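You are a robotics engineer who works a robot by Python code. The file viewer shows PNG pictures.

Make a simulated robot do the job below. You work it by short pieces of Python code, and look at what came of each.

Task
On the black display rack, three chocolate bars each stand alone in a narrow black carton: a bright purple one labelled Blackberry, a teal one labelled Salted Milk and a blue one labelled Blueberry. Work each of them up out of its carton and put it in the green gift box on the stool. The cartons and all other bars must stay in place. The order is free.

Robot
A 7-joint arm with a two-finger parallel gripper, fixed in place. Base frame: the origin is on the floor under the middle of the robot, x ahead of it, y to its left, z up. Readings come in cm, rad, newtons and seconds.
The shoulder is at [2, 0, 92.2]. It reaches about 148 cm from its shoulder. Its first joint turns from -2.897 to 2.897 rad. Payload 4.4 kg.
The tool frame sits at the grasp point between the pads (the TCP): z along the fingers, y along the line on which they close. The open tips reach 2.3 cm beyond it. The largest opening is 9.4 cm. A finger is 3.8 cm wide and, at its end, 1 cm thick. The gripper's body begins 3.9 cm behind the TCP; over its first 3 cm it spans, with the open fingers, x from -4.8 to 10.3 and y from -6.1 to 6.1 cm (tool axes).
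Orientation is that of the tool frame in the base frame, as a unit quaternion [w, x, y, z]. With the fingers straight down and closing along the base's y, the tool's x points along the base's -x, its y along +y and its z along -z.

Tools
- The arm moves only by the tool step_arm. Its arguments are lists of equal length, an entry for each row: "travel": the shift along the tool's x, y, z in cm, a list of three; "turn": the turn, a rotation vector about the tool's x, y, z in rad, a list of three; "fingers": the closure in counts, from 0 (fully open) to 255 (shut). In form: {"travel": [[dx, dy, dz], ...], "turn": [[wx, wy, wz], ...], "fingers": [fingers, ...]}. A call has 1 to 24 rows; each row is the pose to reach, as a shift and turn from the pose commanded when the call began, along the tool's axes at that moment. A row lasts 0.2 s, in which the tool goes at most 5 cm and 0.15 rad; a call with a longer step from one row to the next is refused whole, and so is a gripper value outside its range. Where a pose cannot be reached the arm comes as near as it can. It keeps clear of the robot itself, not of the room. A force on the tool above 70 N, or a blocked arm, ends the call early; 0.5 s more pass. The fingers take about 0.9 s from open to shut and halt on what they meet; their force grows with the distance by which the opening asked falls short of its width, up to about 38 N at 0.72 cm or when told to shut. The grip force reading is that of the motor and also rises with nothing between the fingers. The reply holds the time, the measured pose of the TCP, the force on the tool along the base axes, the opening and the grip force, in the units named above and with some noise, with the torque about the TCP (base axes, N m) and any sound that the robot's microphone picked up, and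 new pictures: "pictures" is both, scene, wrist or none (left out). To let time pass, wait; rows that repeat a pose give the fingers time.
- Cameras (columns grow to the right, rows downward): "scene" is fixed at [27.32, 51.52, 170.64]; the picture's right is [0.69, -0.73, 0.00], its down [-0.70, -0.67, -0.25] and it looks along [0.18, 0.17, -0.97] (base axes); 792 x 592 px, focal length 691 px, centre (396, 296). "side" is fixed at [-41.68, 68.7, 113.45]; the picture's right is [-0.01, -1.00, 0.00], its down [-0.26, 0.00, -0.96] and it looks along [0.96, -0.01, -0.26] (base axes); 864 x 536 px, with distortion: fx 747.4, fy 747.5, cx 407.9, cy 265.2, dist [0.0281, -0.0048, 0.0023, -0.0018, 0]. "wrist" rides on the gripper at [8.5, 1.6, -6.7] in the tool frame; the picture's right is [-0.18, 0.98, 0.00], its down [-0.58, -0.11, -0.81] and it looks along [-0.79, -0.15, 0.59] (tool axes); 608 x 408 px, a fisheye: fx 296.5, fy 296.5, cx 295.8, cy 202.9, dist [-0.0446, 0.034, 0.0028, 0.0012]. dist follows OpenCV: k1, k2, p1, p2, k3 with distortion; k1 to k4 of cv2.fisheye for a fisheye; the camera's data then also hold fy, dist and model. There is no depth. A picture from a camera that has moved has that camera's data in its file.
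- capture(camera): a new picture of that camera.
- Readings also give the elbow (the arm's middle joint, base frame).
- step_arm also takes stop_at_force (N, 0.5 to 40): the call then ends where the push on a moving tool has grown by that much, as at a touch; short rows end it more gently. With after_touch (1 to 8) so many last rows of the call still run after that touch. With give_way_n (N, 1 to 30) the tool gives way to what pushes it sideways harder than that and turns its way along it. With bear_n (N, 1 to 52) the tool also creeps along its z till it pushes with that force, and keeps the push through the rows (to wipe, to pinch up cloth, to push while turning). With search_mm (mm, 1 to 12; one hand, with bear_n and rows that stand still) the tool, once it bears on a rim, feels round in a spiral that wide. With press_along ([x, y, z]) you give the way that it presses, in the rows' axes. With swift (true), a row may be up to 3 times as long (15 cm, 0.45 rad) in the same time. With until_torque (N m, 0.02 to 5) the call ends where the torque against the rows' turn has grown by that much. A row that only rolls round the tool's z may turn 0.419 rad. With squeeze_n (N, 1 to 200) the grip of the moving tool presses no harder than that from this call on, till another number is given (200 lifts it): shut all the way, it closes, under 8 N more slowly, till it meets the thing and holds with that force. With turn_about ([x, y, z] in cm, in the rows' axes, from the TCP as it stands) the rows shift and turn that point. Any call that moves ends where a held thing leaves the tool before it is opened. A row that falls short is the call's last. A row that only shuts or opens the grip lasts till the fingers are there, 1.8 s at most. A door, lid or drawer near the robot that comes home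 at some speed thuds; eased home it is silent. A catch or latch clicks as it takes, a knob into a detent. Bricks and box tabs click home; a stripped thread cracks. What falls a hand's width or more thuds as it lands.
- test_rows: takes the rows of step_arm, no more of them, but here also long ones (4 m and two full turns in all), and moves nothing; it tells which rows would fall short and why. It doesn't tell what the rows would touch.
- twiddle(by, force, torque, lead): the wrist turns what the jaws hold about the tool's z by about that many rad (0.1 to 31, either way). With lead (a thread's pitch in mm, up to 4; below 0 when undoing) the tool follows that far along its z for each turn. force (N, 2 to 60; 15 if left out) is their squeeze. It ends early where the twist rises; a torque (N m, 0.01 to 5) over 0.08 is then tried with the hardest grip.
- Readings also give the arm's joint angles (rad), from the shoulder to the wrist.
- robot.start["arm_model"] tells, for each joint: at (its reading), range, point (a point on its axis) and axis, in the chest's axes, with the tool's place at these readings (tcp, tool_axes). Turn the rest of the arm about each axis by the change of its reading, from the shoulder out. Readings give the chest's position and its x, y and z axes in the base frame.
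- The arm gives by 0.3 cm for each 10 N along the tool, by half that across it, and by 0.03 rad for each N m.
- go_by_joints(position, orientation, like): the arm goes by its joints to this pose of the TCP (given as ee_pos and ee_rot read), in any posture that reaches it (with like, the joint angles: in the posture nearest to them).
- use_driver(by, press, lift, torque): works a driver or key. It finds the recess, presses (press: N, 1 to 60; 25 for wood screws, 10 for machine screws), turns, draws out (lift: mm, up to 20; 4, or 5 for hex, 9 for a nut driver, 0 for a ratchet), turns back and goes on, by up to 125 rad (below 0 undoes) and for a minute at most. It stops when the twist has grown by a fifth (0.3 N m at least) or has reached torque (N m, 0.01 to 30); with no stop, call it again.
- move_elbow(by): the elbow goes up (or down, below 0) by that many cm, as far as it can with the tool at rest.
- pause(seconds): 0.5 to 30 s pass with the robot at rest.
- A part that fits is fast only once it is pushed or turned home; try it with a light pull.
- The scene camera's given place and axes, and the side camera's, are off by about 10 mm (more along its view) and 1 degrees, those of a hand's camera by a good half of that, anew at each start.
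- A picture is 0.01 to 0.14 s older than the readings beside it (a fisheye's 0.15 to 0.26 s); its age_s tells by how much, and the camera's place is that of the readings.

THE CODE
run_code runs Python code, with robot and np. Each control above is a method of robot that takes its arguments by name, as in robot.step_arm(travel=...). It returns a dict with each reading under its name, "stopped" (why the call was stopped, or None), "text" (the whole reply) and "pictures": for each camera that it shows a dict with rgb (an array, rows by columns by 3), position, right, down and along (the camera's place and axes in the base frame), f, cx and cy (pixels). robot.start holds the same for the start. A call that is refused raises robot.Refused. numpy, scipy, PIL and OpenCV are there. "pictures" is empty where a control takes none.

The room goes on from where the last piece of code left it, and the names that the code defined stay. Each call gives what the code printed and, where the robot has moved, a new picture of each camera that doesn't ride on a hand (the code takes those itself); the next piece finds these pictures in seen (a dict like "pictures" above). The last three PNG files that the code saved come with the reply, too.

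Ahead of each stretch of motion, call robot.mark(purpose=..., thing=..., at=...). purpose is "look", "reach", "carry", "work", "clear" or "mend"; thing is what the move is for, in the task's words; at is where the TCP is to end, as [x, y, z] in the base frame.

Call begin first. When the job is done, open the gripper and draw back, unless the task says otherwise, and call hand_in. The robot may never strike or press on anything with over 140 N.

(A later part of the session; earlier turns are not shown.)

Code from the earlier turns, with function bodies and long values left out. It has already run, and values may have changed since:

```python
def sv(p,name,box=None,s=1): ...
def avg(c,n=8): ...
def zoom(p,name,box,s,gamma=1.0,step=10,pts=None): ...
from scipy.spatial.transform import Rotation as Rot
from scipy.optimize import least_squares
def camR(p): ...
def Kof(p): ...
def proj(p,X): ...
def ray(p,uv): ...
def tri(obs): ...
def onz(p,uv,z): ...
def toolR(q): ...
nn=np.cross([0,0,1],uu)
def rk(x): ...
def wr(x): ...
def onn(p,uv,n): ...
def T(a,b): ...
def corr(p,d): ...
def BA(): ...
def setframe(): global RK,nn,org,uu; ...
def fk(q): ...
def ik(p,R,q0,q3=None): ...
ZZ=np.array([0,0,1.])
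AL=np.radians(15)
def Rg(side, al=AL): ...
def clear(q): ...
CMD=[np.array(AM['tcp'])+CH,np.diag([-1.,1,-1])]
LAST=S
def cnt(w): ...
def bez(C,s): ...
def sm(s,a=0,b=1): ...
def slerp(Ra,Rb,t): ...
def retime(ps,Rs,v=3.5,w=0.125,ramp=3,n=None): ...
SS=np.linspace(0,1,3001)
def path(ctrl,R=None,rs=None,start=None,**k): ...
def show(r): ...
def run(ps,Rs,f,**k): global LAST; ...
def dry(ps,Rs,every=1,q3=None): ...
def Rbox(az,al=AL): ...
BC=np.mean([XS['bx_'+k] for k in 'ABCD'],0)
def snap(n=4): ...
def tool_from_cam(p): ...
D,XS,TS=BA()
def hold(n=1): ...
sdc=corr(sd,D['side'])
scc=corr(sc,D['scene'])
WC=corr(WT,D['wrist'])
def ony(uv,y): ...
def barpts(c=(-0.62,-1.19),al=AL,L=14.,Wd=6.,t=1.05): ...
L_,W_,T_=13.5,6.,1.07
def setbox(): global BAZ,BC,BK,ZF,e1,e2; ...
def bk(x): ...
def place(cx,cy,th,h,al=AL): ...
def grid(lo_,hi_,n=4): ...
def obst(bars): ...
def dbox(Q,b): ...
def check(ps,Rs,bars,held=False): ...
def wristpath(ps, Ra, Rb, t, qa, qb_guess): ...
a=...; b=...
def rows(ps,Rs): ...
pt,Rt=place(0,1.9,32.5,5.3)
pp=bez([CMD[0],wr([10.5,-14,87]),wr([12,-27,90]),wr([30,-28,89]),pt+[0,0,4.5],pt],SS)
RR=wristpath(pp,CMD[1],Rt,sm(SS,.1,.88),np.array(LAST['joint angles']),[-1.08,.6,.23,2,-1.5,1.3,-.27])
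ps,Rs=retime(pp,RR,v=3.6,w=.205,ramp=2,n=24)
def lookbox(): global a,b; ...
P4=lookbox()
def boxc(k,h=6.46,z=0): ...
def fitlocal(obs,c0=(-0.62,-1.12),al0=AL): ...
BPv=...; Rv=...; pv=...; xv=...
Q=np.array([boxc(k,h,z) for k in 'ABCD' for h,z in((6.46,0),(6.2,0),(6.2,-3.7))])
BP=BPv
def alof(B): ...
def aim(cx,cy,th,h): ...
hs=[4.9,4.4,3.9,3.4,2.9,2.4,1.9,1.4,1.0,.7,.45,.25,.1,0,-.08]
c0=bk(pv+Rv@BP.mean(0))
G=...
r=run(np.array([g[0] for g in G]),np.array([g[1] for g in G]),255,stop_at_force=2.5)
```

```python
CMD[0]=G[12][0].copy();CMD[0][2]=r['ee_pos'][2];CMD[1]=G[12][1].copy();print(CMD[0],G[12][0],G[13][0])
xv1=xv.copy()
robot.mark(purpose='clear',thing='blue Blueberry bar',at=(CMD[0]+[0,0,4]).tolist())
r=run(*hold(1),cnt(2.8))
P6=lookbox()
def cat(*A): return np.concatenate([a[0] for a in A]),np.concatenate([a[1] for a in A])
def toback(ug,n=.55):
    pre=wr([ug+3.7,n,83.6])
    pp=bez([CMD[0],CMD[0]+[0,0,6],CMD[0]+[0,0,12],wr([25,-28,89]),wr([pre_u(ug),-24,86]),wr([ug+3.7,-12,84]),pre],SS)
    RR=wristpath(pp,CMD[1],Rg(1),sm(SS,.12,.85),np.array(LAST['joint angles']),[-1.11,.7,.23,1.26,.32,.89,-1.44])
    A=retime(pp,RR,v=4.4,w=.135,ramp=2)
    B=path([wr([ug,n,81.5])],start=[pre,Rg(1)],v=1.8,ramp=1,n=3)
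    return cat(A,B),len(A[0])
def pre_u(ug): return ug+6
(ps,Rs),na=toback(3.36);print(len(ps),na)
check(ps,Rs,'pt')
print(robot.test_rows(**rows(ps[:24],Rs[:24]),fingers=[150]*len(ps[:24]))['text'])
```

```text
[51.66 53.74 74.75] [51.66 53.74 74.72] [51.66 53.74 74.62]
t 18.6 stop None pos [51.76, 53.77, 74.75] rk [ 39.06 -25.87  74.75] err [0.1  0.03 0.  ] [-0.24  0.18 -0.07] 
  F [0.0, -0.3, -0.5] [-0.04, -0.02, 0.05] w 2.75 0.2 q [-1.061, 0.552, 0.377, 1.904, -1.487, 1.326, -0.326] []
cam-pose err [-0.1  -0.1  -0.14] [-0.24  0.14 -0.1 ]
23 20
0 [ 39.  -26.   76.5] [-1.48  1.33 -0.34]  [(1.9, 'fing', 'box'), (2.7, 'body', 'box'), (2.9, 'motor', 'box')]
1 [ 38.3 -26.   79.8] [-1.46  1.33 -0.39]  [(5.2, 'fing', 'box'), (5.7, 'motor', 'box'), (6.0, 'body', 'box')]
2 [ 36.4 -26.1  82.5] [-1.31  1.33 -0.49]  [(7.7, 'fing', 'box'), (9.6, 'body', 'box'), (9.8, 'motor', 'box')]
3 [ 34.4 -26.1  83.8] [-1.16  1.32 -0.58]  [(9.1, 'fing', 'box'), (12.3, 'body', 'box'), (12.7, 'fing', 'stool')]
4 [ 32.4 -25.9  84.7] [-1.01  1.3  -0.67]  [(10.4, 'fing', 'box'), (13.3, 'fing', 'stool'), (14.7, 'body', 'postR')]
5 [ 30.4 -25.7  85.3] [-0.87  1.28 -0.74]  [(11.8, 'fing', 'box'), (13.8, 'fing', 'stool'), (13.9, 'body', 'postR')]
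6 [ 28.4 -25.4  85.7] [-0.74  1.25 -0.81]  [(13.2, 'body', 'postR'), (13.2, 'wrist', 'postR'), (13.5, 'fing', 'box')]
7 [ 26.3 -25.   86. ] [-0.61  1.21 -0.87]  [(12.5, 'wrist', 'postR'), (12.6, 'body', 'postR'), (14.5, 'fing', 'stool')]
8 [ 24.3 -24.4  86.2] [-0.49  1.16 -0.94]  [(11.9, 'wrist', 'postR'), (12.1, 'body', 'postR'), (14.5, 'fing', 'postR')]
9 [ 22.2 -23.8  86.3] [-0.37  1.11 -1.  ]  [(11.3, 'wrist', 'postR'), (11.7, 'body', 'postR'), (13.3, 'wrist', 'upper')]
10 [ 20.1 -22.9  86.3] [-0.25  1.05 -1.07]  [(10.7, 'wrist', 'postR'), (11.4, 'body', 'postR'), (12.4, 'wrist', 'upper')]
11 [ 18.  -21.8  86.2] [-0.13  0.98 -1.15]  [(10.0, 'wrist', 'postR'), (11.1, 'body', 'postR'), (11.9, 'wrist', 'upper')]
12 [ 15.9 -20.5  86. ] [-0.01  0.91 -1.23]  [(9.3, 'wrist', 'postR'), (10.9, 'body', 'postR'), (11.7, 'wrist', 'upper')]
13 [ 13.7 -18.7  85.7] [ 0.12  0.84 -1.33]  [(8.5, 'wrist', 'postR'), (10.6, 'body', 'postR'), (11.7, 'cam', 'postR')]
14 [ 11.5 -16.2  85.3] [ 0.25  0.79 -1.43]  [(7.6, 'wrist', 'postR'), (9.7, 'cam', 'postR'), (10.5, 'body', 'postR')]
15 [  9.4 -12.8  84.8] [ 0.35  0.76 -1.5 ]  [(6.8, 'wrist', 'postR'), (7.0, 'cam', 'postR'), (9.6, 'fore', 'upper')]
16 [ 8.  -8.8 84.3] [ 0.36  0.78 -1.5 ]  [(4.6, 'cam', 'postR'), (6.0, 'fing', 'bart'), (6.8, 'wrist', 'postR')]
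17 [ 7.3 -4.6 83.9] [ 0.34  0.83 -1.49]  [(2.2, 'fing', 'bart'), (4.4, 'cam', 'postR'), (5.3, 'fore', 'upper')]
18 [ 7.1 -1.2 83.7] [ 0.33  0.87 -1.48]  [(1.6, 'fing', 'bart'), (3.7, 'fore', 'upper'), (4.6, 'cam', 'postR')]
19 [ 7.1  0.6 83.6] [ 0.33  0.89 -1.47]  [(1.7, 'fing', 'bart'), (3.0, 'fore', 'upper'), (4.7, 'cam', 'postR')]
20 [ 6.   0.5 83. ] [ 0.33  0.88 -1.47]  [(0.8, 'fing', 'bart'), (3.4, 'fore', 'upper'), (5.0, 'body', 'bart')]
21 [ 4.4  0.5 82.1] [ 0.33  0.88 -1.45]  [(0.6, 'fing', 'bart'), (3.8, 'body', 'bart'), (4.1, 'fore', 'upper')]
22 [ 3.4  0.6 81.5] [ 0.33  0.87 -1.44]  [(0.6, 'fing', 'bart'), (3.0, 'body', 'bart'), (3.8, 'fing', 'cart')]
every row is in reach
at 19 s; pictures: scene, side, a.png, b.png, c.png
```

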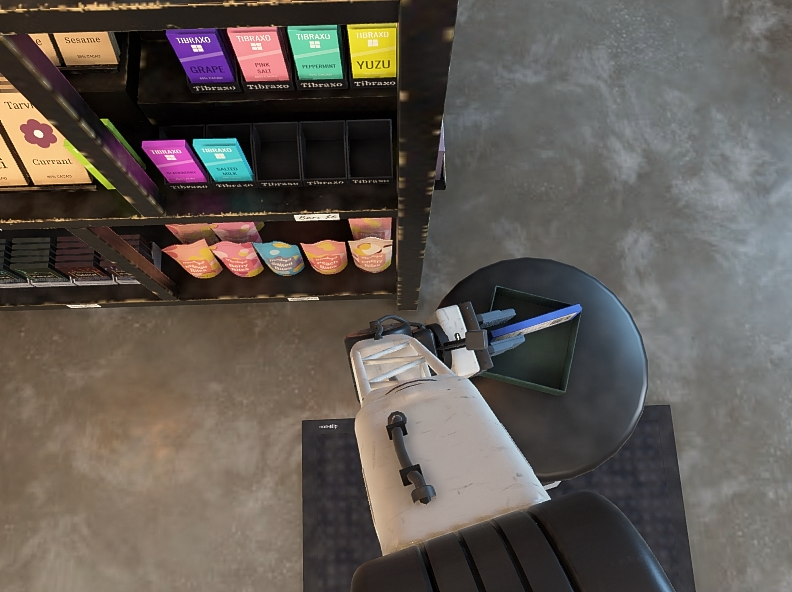

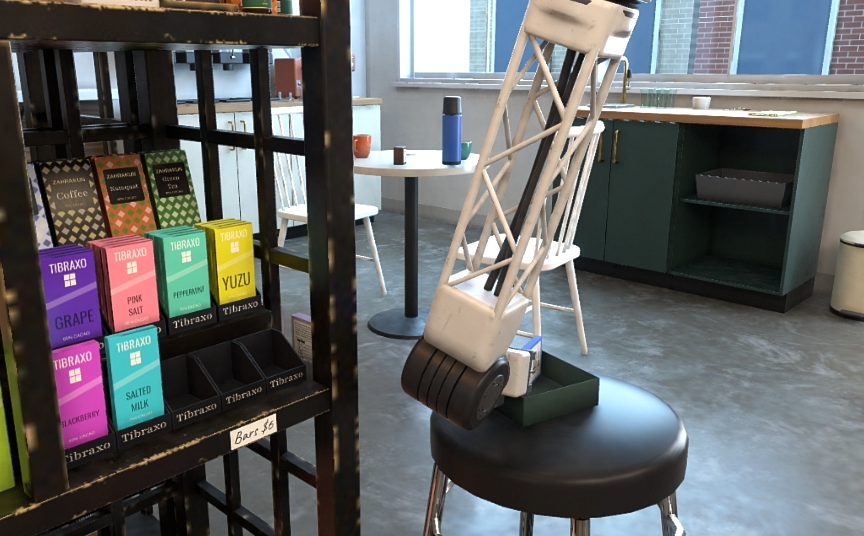

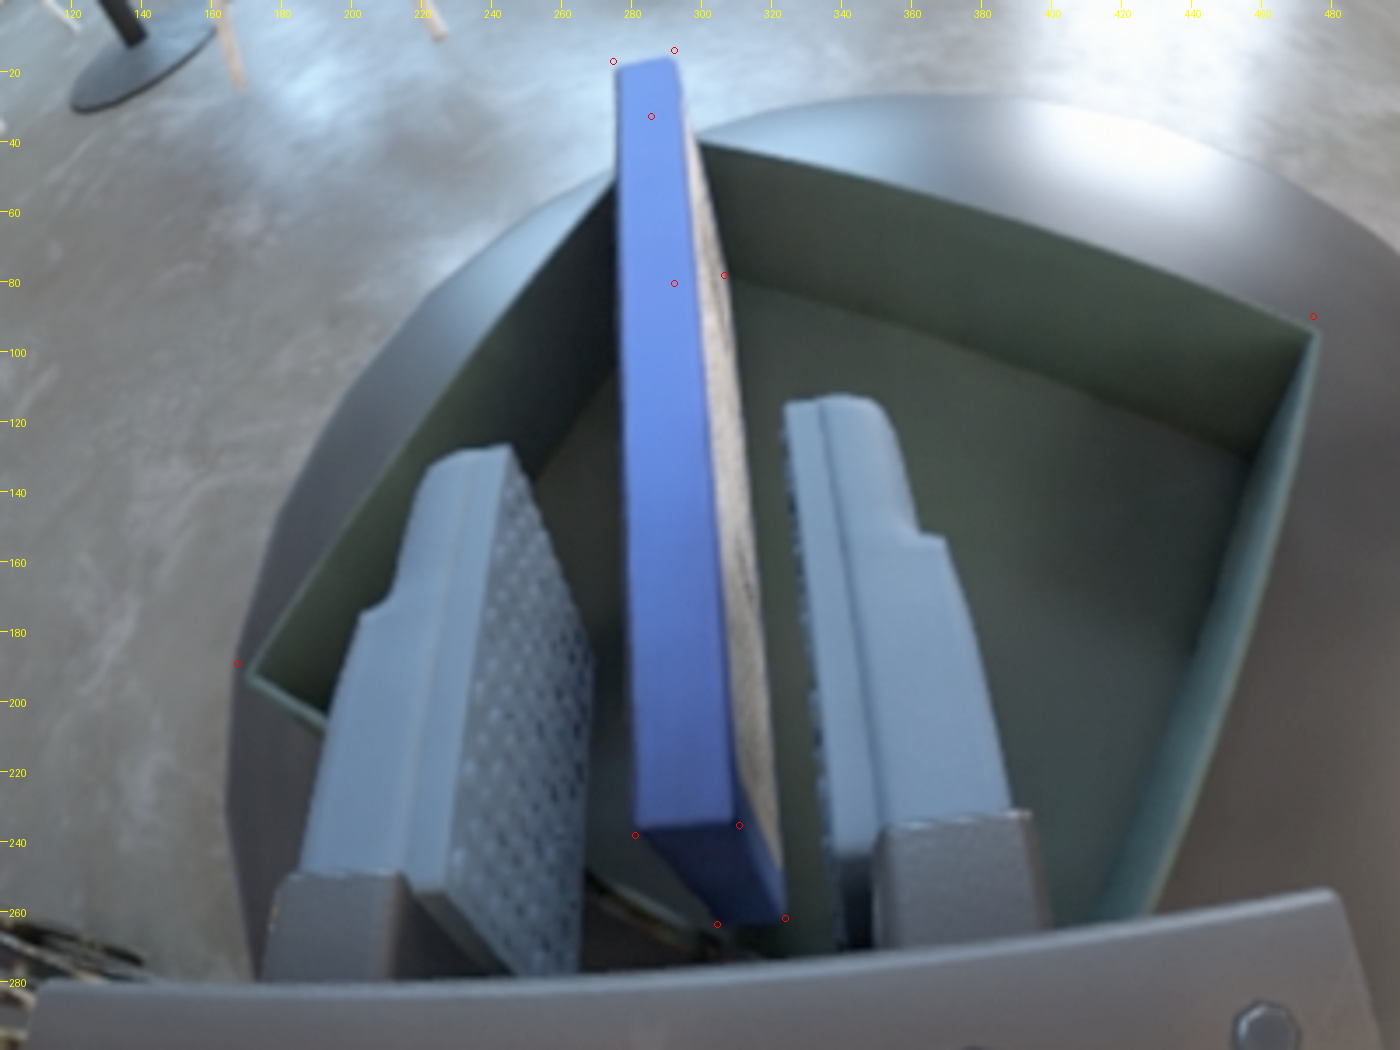

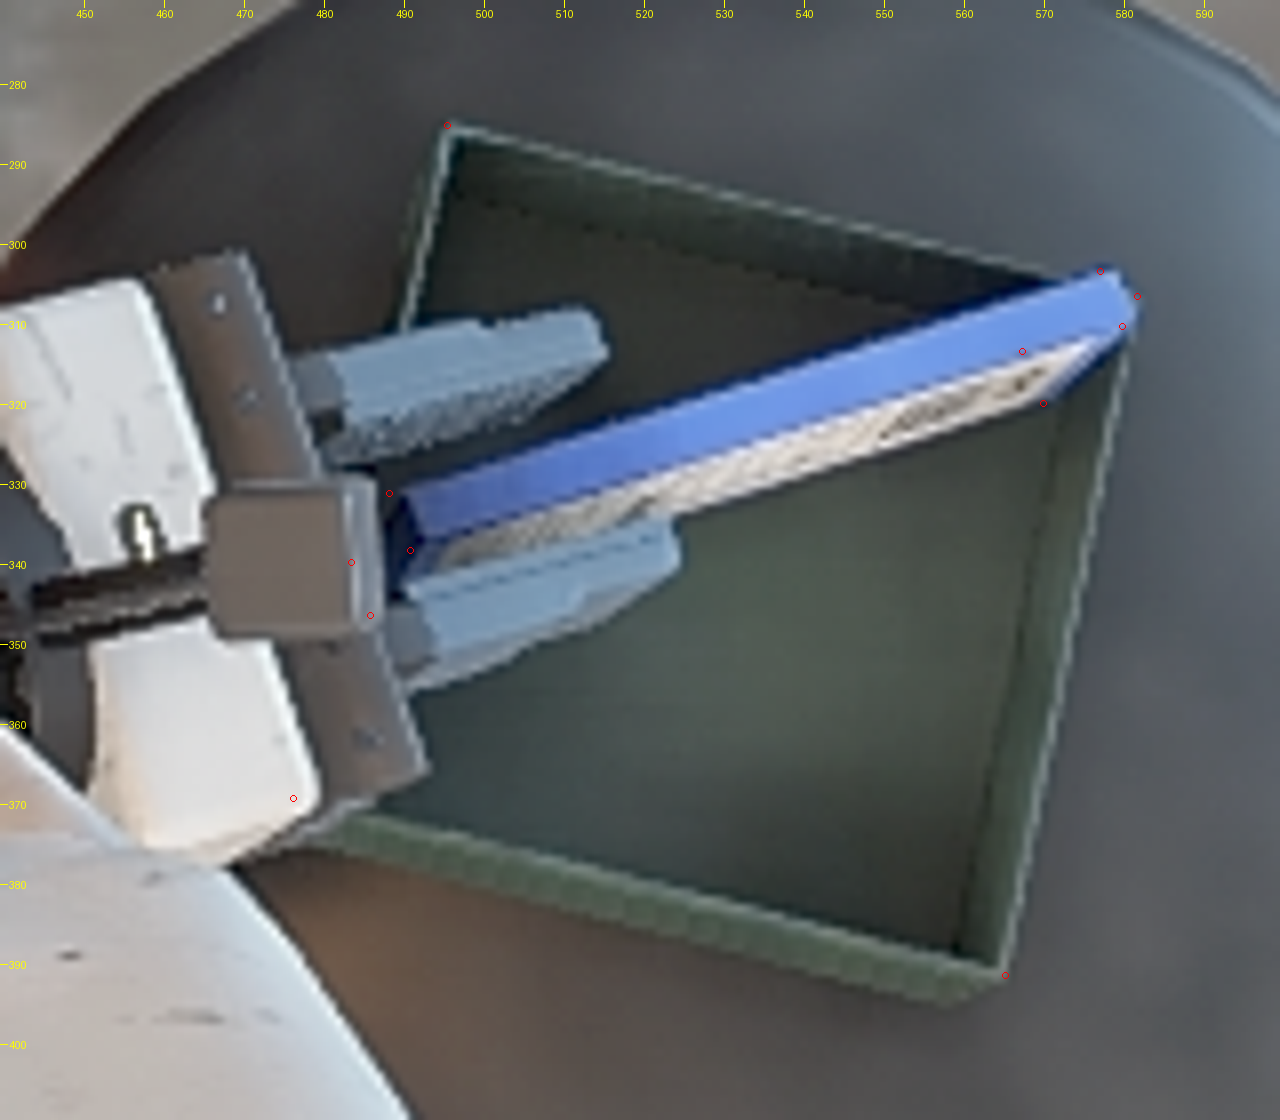

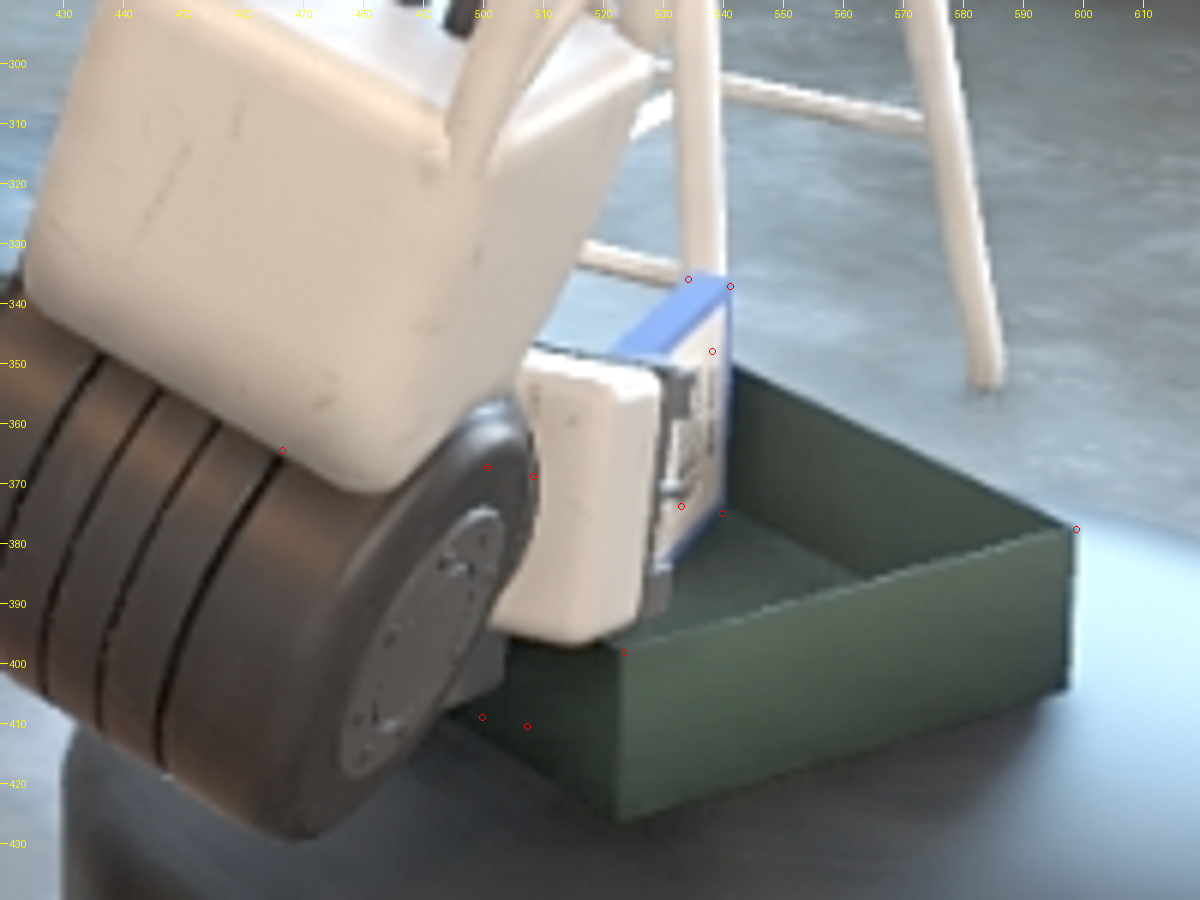

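```python
robot.mark(purpose='reach',thing='teal Salted Milk bar',at=ps[-1].tolist())
f=np.r_[[cnt(2.8)]*2,[146]*(len(ps)-3),[160]]
r=run(ps,Rs,f)
P7=snap(4);a,b=tool_from_cam(P7['wrist']);print(rk(a),clear(np.array(r['joint angles'])))
ks=['t_FL','t_BL','t_FR','t_BR','t_lipR'];print({k:(XS[k]-a)@b for k in ks})
zoom(P7['wrist'],'a.png',(150,0,450,300),3.5,0.7,20,pts=proj(WC,BP))
zoom(P7['scene'],'b.png',(460,270,600,410),8,0.7,10)
zoom(P7['side'],'c.png',(450,320,610,440),8,0.7,10)
```

```text
t 24.0 stop None pos [45.33, 97.75, 81.47] rk [ 3.34  0.58 81.47] err [ 0.01  0.03 -0.03] [-0.1   0.11 -0.04] 
  F [-1.0, 0.4, -1.0] [0.02, -0.02, 0.0] w 3.45 0.1 q [-1.114, 0.763, 0.155, 1.318, 0.335, 0.85, -1.454] []
[ 3.34  0.35 81.64] {'w': array([ 7.84,  0.5 , 98.64]), 'slope': np.float64(38.1), 'shelf': (np.float64(9.5), np.float64(16.0)), 'pl': np.float64(19.1), 'pr': np.float64(14.6), 'elbow': array([ 25.46,  47.73, 133.29])}
{'t_FL': array([-6.41,  0.32,  0.47]), 't_BL': array([-6.37, -0.7 ,  0.42]), 't_FR': array([-0.59,  0.35, -0.97]), 't_BR': array([-0.6 , -0.69, -1.02]), 't_lipR': array([ 2.38,  0.36, 10.18])}
at 24 s; pictures: scene, side, a.png, b.png, c.png
```

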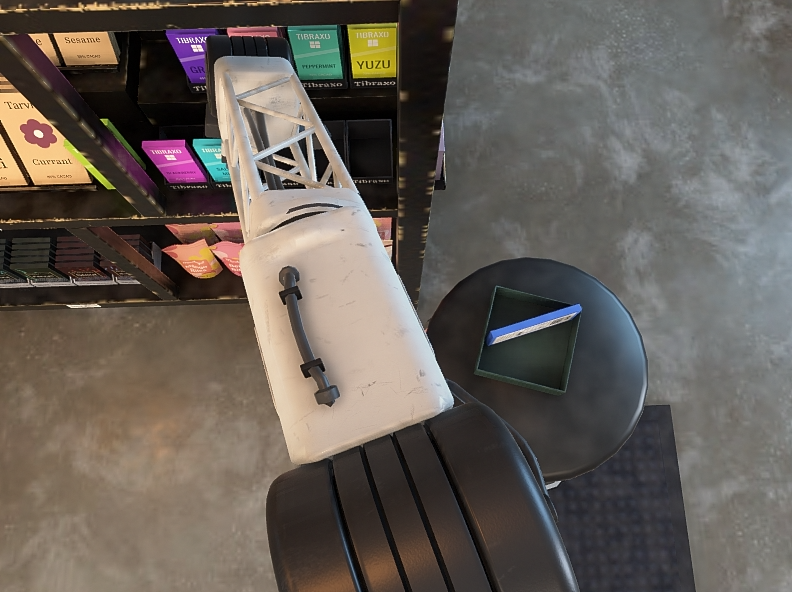

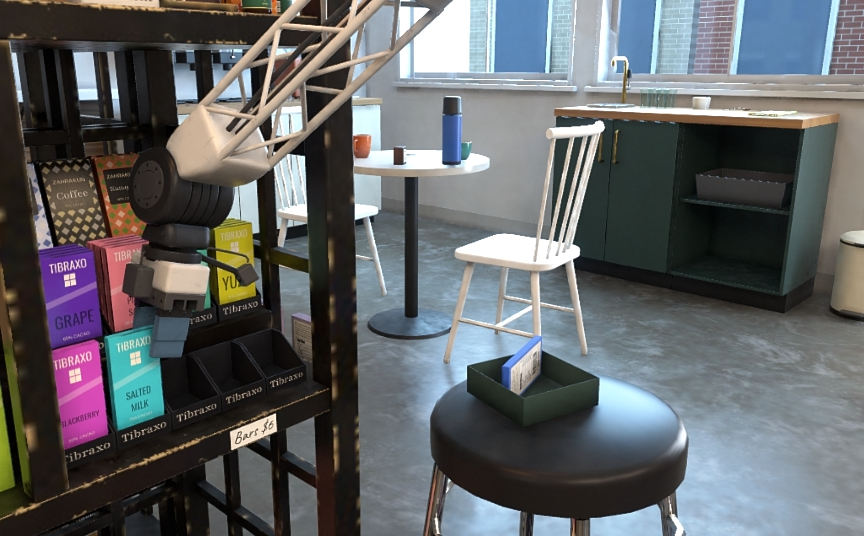

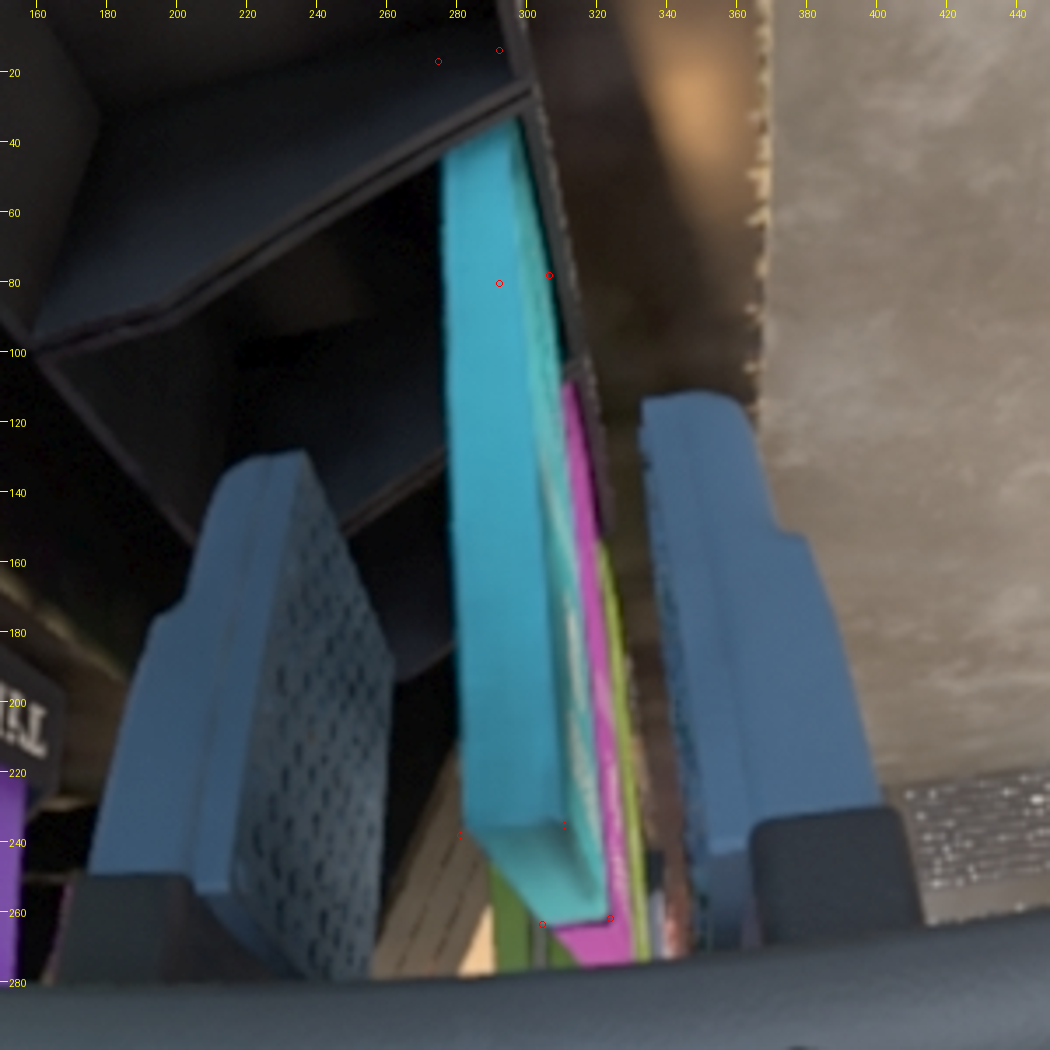

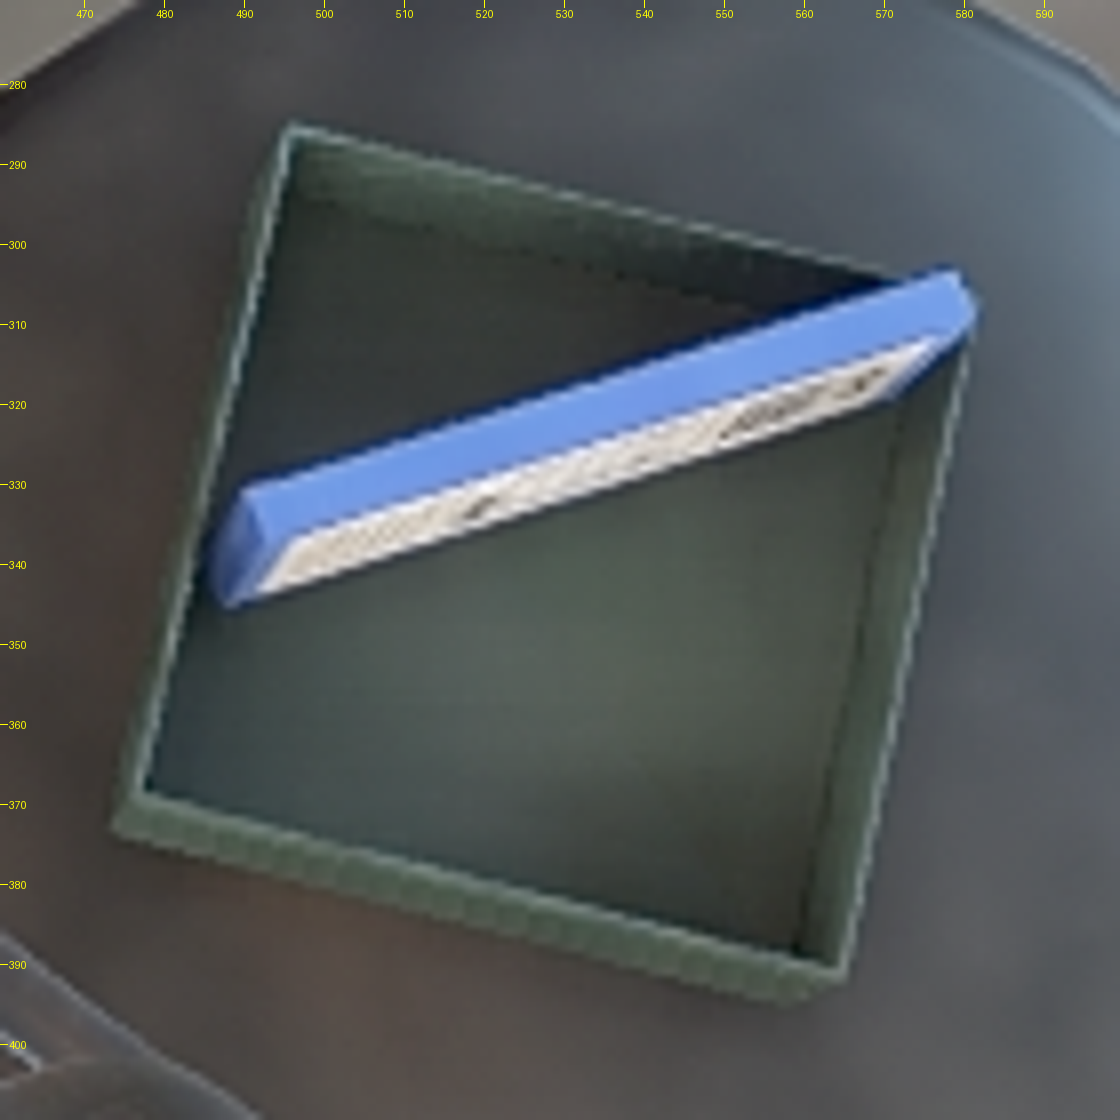

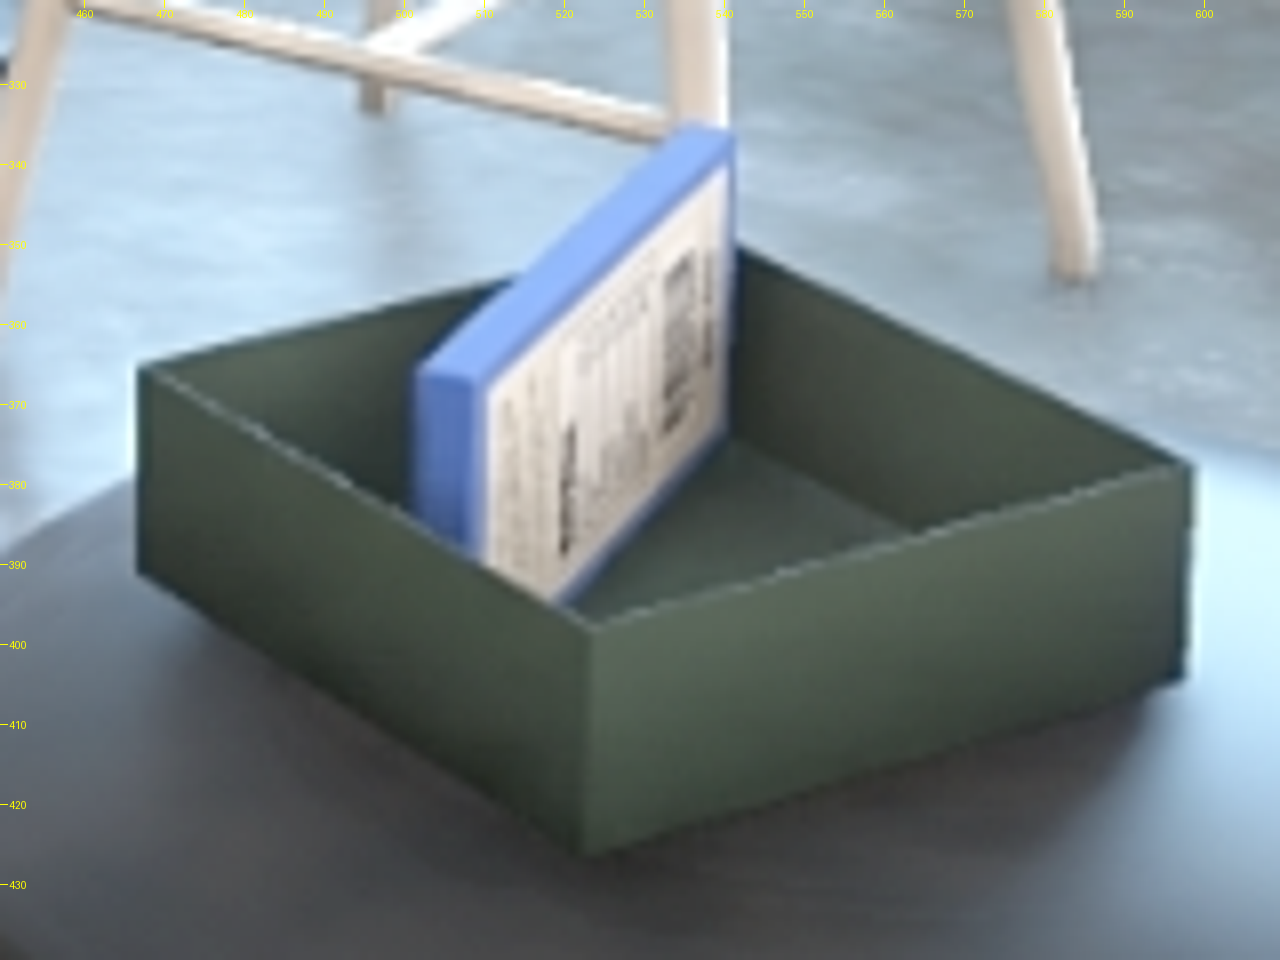

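```python
r=run(*hold(1),255,squeeze_n=25)
if .9<r['grip_width']<1.25:
    robot.mark(purpose='work',thing='teal Salted Milk bar, up out of its carton',at=(CMD[0]+[0,0,3.3]).tolist())
    r=run(*path([CMD[0]+[0,0,3.3]+nn*.08],v=1.0,ramp=2),255);print(clear(np.array(r['joint angles'])))
P8=snap(3)
zoom(P8['wrist'],'a.png',(150,0,450,300),3.5,0.7,20,pts=proj(WC,BP))
zoom(P8['side'],'c.png',(40,260,240,470),5,0.7,10)
BL=[]
for s_,d_ in[((489.5,330.7),(501.3,365.7)),((492.5,337.7),(508.8,367)),((579,302.8),(534.5,334.5)),((581.7,309.7),(541.3,335.7))]:
    x,e=tri([(scc,s_),(sdc,d_)]);BL.append(x);print(bk(x),e)
def carry(pt,Rt):
    u0=rk(CMD[0])[0]
    pp=bez([CMD[0],wr([u0+.5,-14,86.5]),wr([u0+6,-26,88]),wr([30,-29,88]),pt+[0,0,4.5],pt],SS)
    RR=wristpath(pp,CMD[1],Rt,sm(SS,.1,.88),np.array(LAST['joint angles']),[-1.08,.6,.23,2,-1.5,1.3,-.27])
    return retime(pp,RR,v=3.8,w=.13,ramp=2)
xv=xv1.copy()
ps,Rs=carry(*aim(0,-1.97,32.1,5.0));print(len(ps));check(ps,Rs,'p',True)
```

```text
t 25.7 stop None pos [45.33, 97.76, 81.45] rk [ 3.34  0.59 81.45] err [ 0.01  0.04 -0.05] [-0.1   0.11 -0.04] 
  F [0.1, -0.3, 0.0] [0.01, -0.03, 0.0] w 1.06 21.0 q [-1.114, 0.763, 0.155, 1.318, 0.335, 0.848, -1.452] []
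t 27.2 stop None pos [45.38, 97.81, 84.93] rk [ 3.34  0.66 84.93] err [0.   0.04 0.13] [-0.26  0.05 -0.13] 
  F [0.0, -0.1, -1.1] [0.01, -0.01, -0.02] w 1.06 20.3 q [-1.114, 0.742, 0.145, 1.312, 0.319, 0.883, -1.433] []
{'w': array([  7.78,   0.68, 101.99]), 'slope': np.float64(36.0), 'shelf': (np.float64(7.3), np.float64(13.5)), 'pl': np.float64(19.1), 'pr': np.float64(14.6), 'elbow': array([ 24.99,  46.79, 134.69])}
[-6.03 -1.04  2.42] [0. 0.]
[-5.41 -1.91  2.42] [0.02 0.02]
[5.46 6.14 2.42] [0.04 0.04]
[6.02 5.24 2.41] [0.04 0.04]
21
0 [ 3.4 -0.8 85. ] [ 0.33  0.86 -1.44]  [(1.2, 'bar', 'barp'), (1.3, 'bar', 'lips'), (1.7, 'bar', 'cart')]
1 [ 3.7 -3.7 85.3] [ 0.34  0.83 -1.45]  [(3.1, 'bar', 'lips'), (3.5, 'bar', 'barp'), (3.7, 'fore', 'upper')]
2 [ 4.4 -7.2 85.7] [ 0.35  0.8  -1.46]  [(4.8, 'bar', 'shelf'), (5.4, 'fore', 'upper'), (6.5, 'bar', 'lips')]
3 [  5.5 -10.6  86.1] [ 0.31  0.79 -1.43]  [(6.9, 'bar', 'shelf'), (7.0, 'fore', 'upper'), (7.8, 'cam', 'postR')]
4 [  7.  -13.7  86.4] [ 0.23  0.82 -1.36]  [(8.5, 'fore', 'upper'), (8.9, 'wrist', 'upper'), (9.0, 'cam', 'postR')]
5 [  8.7 -16.2  86.7] [ 0.12  0.86 -1.28]  [(9.4, 'wrist', 'upper'), (9.8, 'fore', 'upper'), (10.4, 'cam', 'postR')]
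6 [ 10.5 -18.3  86.8] [ 0.01  0.92 -1.2 ]  [(9.6, 'wrist', 'upper'), (10.9, 'fore', 'upper'), (11.6, 'cam', 'postR')]
7 [ 12.3 -20.   86.9] [-0.1   0.98 -1.12]  [(10.1, 'wrist', 'upper'), (11.9, 'fore', 'upper'), (12.6, 'cam', 'postR')]
8 [ 14.1 -21.4  87. ] [-0.21  1.05 -1.05]  [(10.9, 'wrist', 'upper'), (11.7, 'bar', 'stool'), (13.0, 'fore', 'upper')]
9 [ 16.  -22.7  87. ] [-0.31  1.1  -0.98]  [(10.2, 'bar', 'stool'), (11.9, 'wrist', 'upper'), (13.6, 'body', 'postR')]
10 [ 17.9 -23.8  86.9] [-0.42  1.16 -0.92]  [(8.3, 'bar', 'stool'), (12.2, 'bar', 'box'), (13.3, 'wrist', 'upper')]
11 [ 19.9 -24.8  86.8] [-0.52  1.2  -0.86]  [(6.7, 'bar', 'stool'), (10.2, 'bar', 'box'), (14.1, 'body', 'postR')]
12 [ 21.9 -25.7  86.7] [-0.64  1.24 -0.81]  [(6.8, 'bar', 'stool'), (8.0, 'bar', 'box'), (14.6, 'body', 'postR')]
13 [ 23.9 -26.5  86.4] [-0.75  1.28 -0.75]  [(5.5, 'bar', 'box'), (7.4, 'bar', 'stool'), (15.2, 'body', 'postR')]
14 [ 26.  -27.2  86.1] [-0.87  1.3  -0.69]  [(4.2, 'bar', 'box'), (8.0, 'bar', 'stool'), (14.6, 'fing', 'box')]
15 [ 28.2 -27.9  85.7] [-1.    1.32 -0.62]  [(4.6, 'bar', 'box'), (8.5, 'bar', 'stool'), (12.8, 'fing', 'box')]
16 [ 30.5 -28.5  85.2] [-1.13  1.33 -0.55]  [(5.0, 'bar', 'box'), (8.9, 'bar', 'stool'), (11.2, 'fing', 'box')]
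17 [ 32.9 -29.   84.4] [-1.26  1.34 -0.47]  [(5.1, 'bar', 'box'), (9.1, 'bar', 'stool'), (9.9, 'fing', 'box')]
18 [ 35.6 -29.5  83.1] [-1.4   1.35 -0.38]  [(4.6, 'bar', 'box'), (8.5, 'bar', 'stool'), (8.5, 'fing', 'box')]
19 [ 37.6 -29.7  81. ] [-1.45  1.34 -0.33]  [(2.6, 'bar', 'box'), (6.4, 'fing', 'box'), (6.6, 'bar', 'stool')]
20 [ 37.9 -29.8  79.6] [-1.46  1.34 -0.31]  [(1.2, 'bar', 'box'), (5.0, 'fing', 'box'), (5.2, 'bar', 'stool')]
at 27 s; pictures: scene, side, a.png, c.png
```

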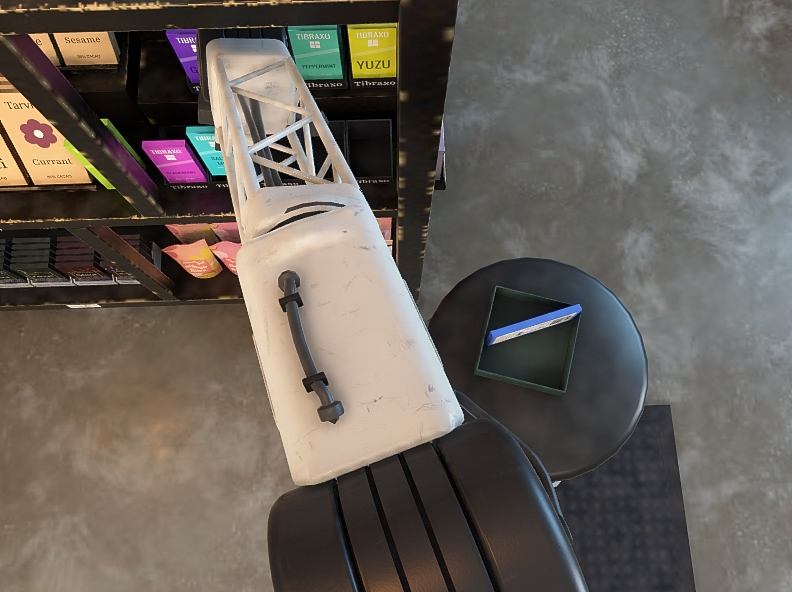

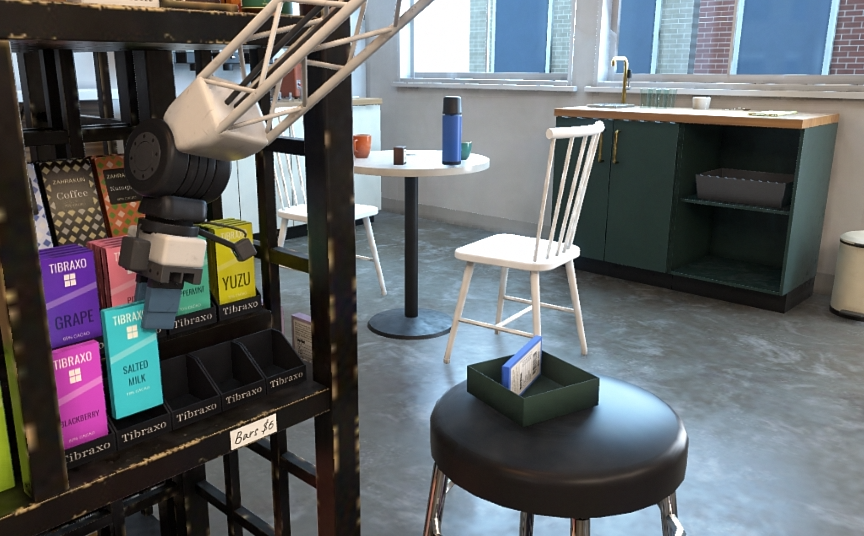

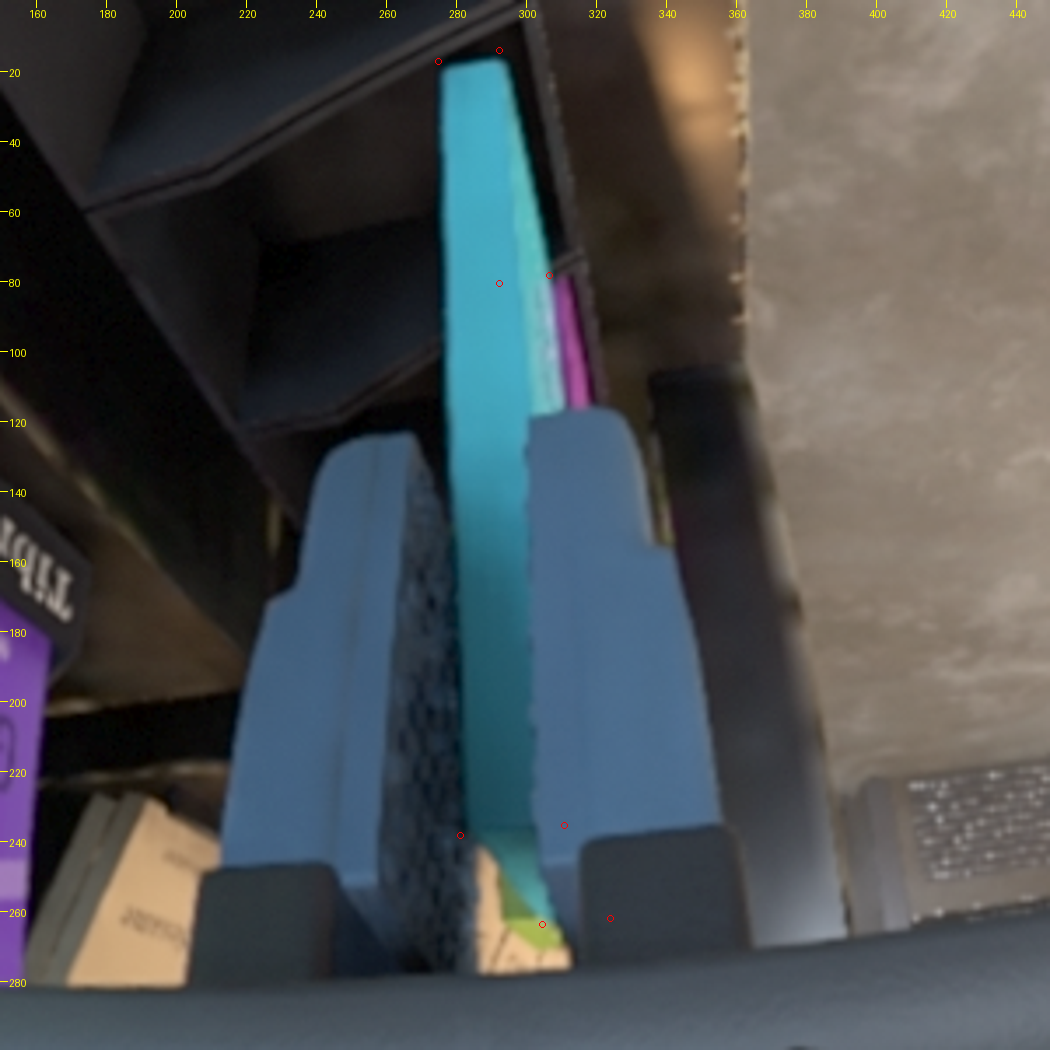

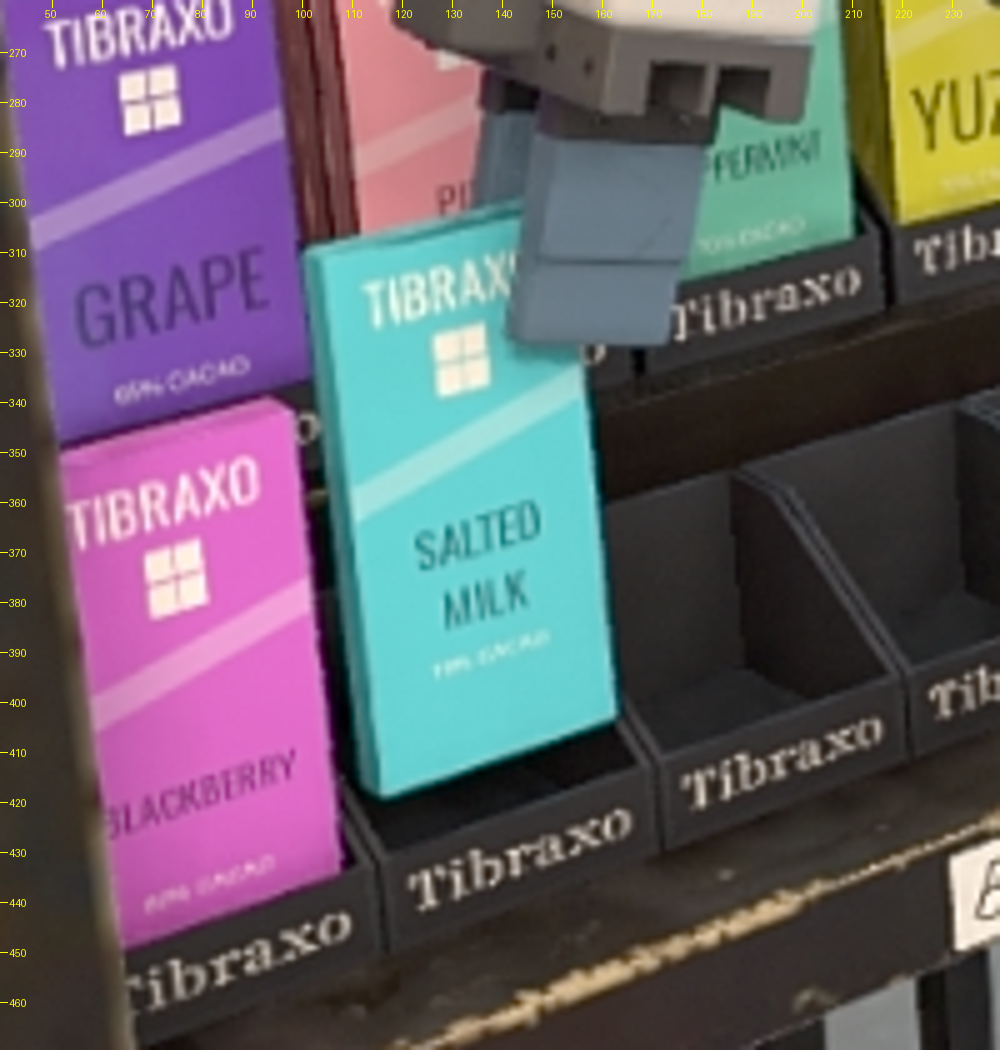

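```python
def carry(pt,Rt):
    u0=rk(CMD[0])[0]
    pp=bez([CMD[0],wr([u0+.5,-14,86.5]),wr([u0+6,-26,90]),wr([30,-29,92]),pt+[0,0,6],pt],SS)
    RR=wristpath(pp,CMD[1],Rt,sm(SS,.1,.86),np.array(LAST['joint angles']),[-1.08,.6,.23,2,-1.5,1.3,-.27])
    return retime(pp,RR,v=3.6,w=.13,ramp=2)
ps,Rs=carry(*aim(0,-1.97,32.1,5.0));print(len(ps))
def barcloud(B,n=9): return B[0]+grid([0,0,0],[1,1,1],n)@np.array([B[4]-B[0],B[2]-B[0],B[1]-B[0]])
blue=np.array([BL[0],BL[1],BL[0]-6*ZZ,BL[1]-6*ZZ,BL[2]])
from scipy.spatial import cKDTree
tr=cKDTree(barcloud(blue,20));dd=np.array([tr.query(p+barcloud(BP)@R.T)[0].min() for p,R in zip(ps,Rs)]);print(dd)
check(ps[:6],Rs[:6],'p',True)
if len(ps)<=24 and dd.min()>2:
    robot.mark(purpose='carry',thing='teal Salted Milk bar, into the green gift box',at=aim(0,-1.97,32.1,.1)[0].tolist())
    r=run(ps,Rs,255)
    def lookbox():
        Pn=snap(4);a=CMD[0]+xv[:3];b=Rot.from_rotvec(xv[3:6]).as_matrix()@CMD[1]
        Q=np.r_[[XS['bx_'+k] for k in 'ABCD'],a+BP@b.T,BL]
        zoom(Pn['wrist'],'a.png',(100,0,500,300),3.5,0.7,20,pts=proj(WC,(Q-a)@b))
        zoom(Pn['scene'],'b.png',(440,270,600,410),8,0.7,10,pts=proj(scc,Q))
        zoom(Pn['side'],'c.png',(460,300,620,440),8,0.7,10,pts=proj(sdc,Q))
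        return Pn
    P9=lookbox()
```

```text
22
[42.5  40.78 38.55 35.86 32.59 29.1  25.66 22.38 19.31 16.49 13.89 11.75 10.04  7.91  5.68  4.55  4.85  5.01  4.58  3.07  2.11  2.16]
0 [ 3.4 -0.7 85. ] [ 0.33  0.86 -1.44]  [(1.2, 'bar', 'barp'), (1.3, 'bar', 'lips'), (1.6, 'bar', 'cart')]
1 [ 3.7 -3.4 85.3] [ 0.34  0.84 -1.45]  [(2.9, 'bar', 'lips'), (3.3, 'bar', 'barp'), (3.6, 'fore', 'upper')]
2 [ 4.3 -6.8 85.9] [ 0.35  0.8  -1.46]  [(4.9, 'bar', 'shelf'), (5.1, 'fore', 'upper'), (6.1, 'bar', 'lips')]
3 [  5.3 -10.   86.4] [ 0.32  0.79 -1.44]  [(6.5, 'fore', 'upper'), (6.8, 'bar', 'shelf'), (7.3, 'wrist', 'upper')]
4 [  6.6 -13.   87. ] [ 0.24  0.82 -1.38]  [(7.8, 'fore', 'upper'), (8.1, 'wrist', 'upper'), (8.7, 'cam', 'postR')]
5 [  8.2 -15.5  87.5] [ 0.14  0.87 -1.29]  [(8.4, 'wrist', 'upper'), (9.0, 'fore', 'upper'), (10.0, 'cam', 'postR')]
t 32.1 stop None pos [48.11, 52.0, 79.63] rk [ 37.74 -29.71  79.63] err [-0.08  0.14  0.01] [0.09 0.1  0.04] 
  F [-0.8, -0.4, -0.3] [-0.01, 0.06, 0.02] w 1.05 21.0 q [-1.093, 0.452, 0.384, 1.974, -1.449, 1.339, -0.346] []
at 32 s; pictures: scene, side, a.png, b.png, c.png
```

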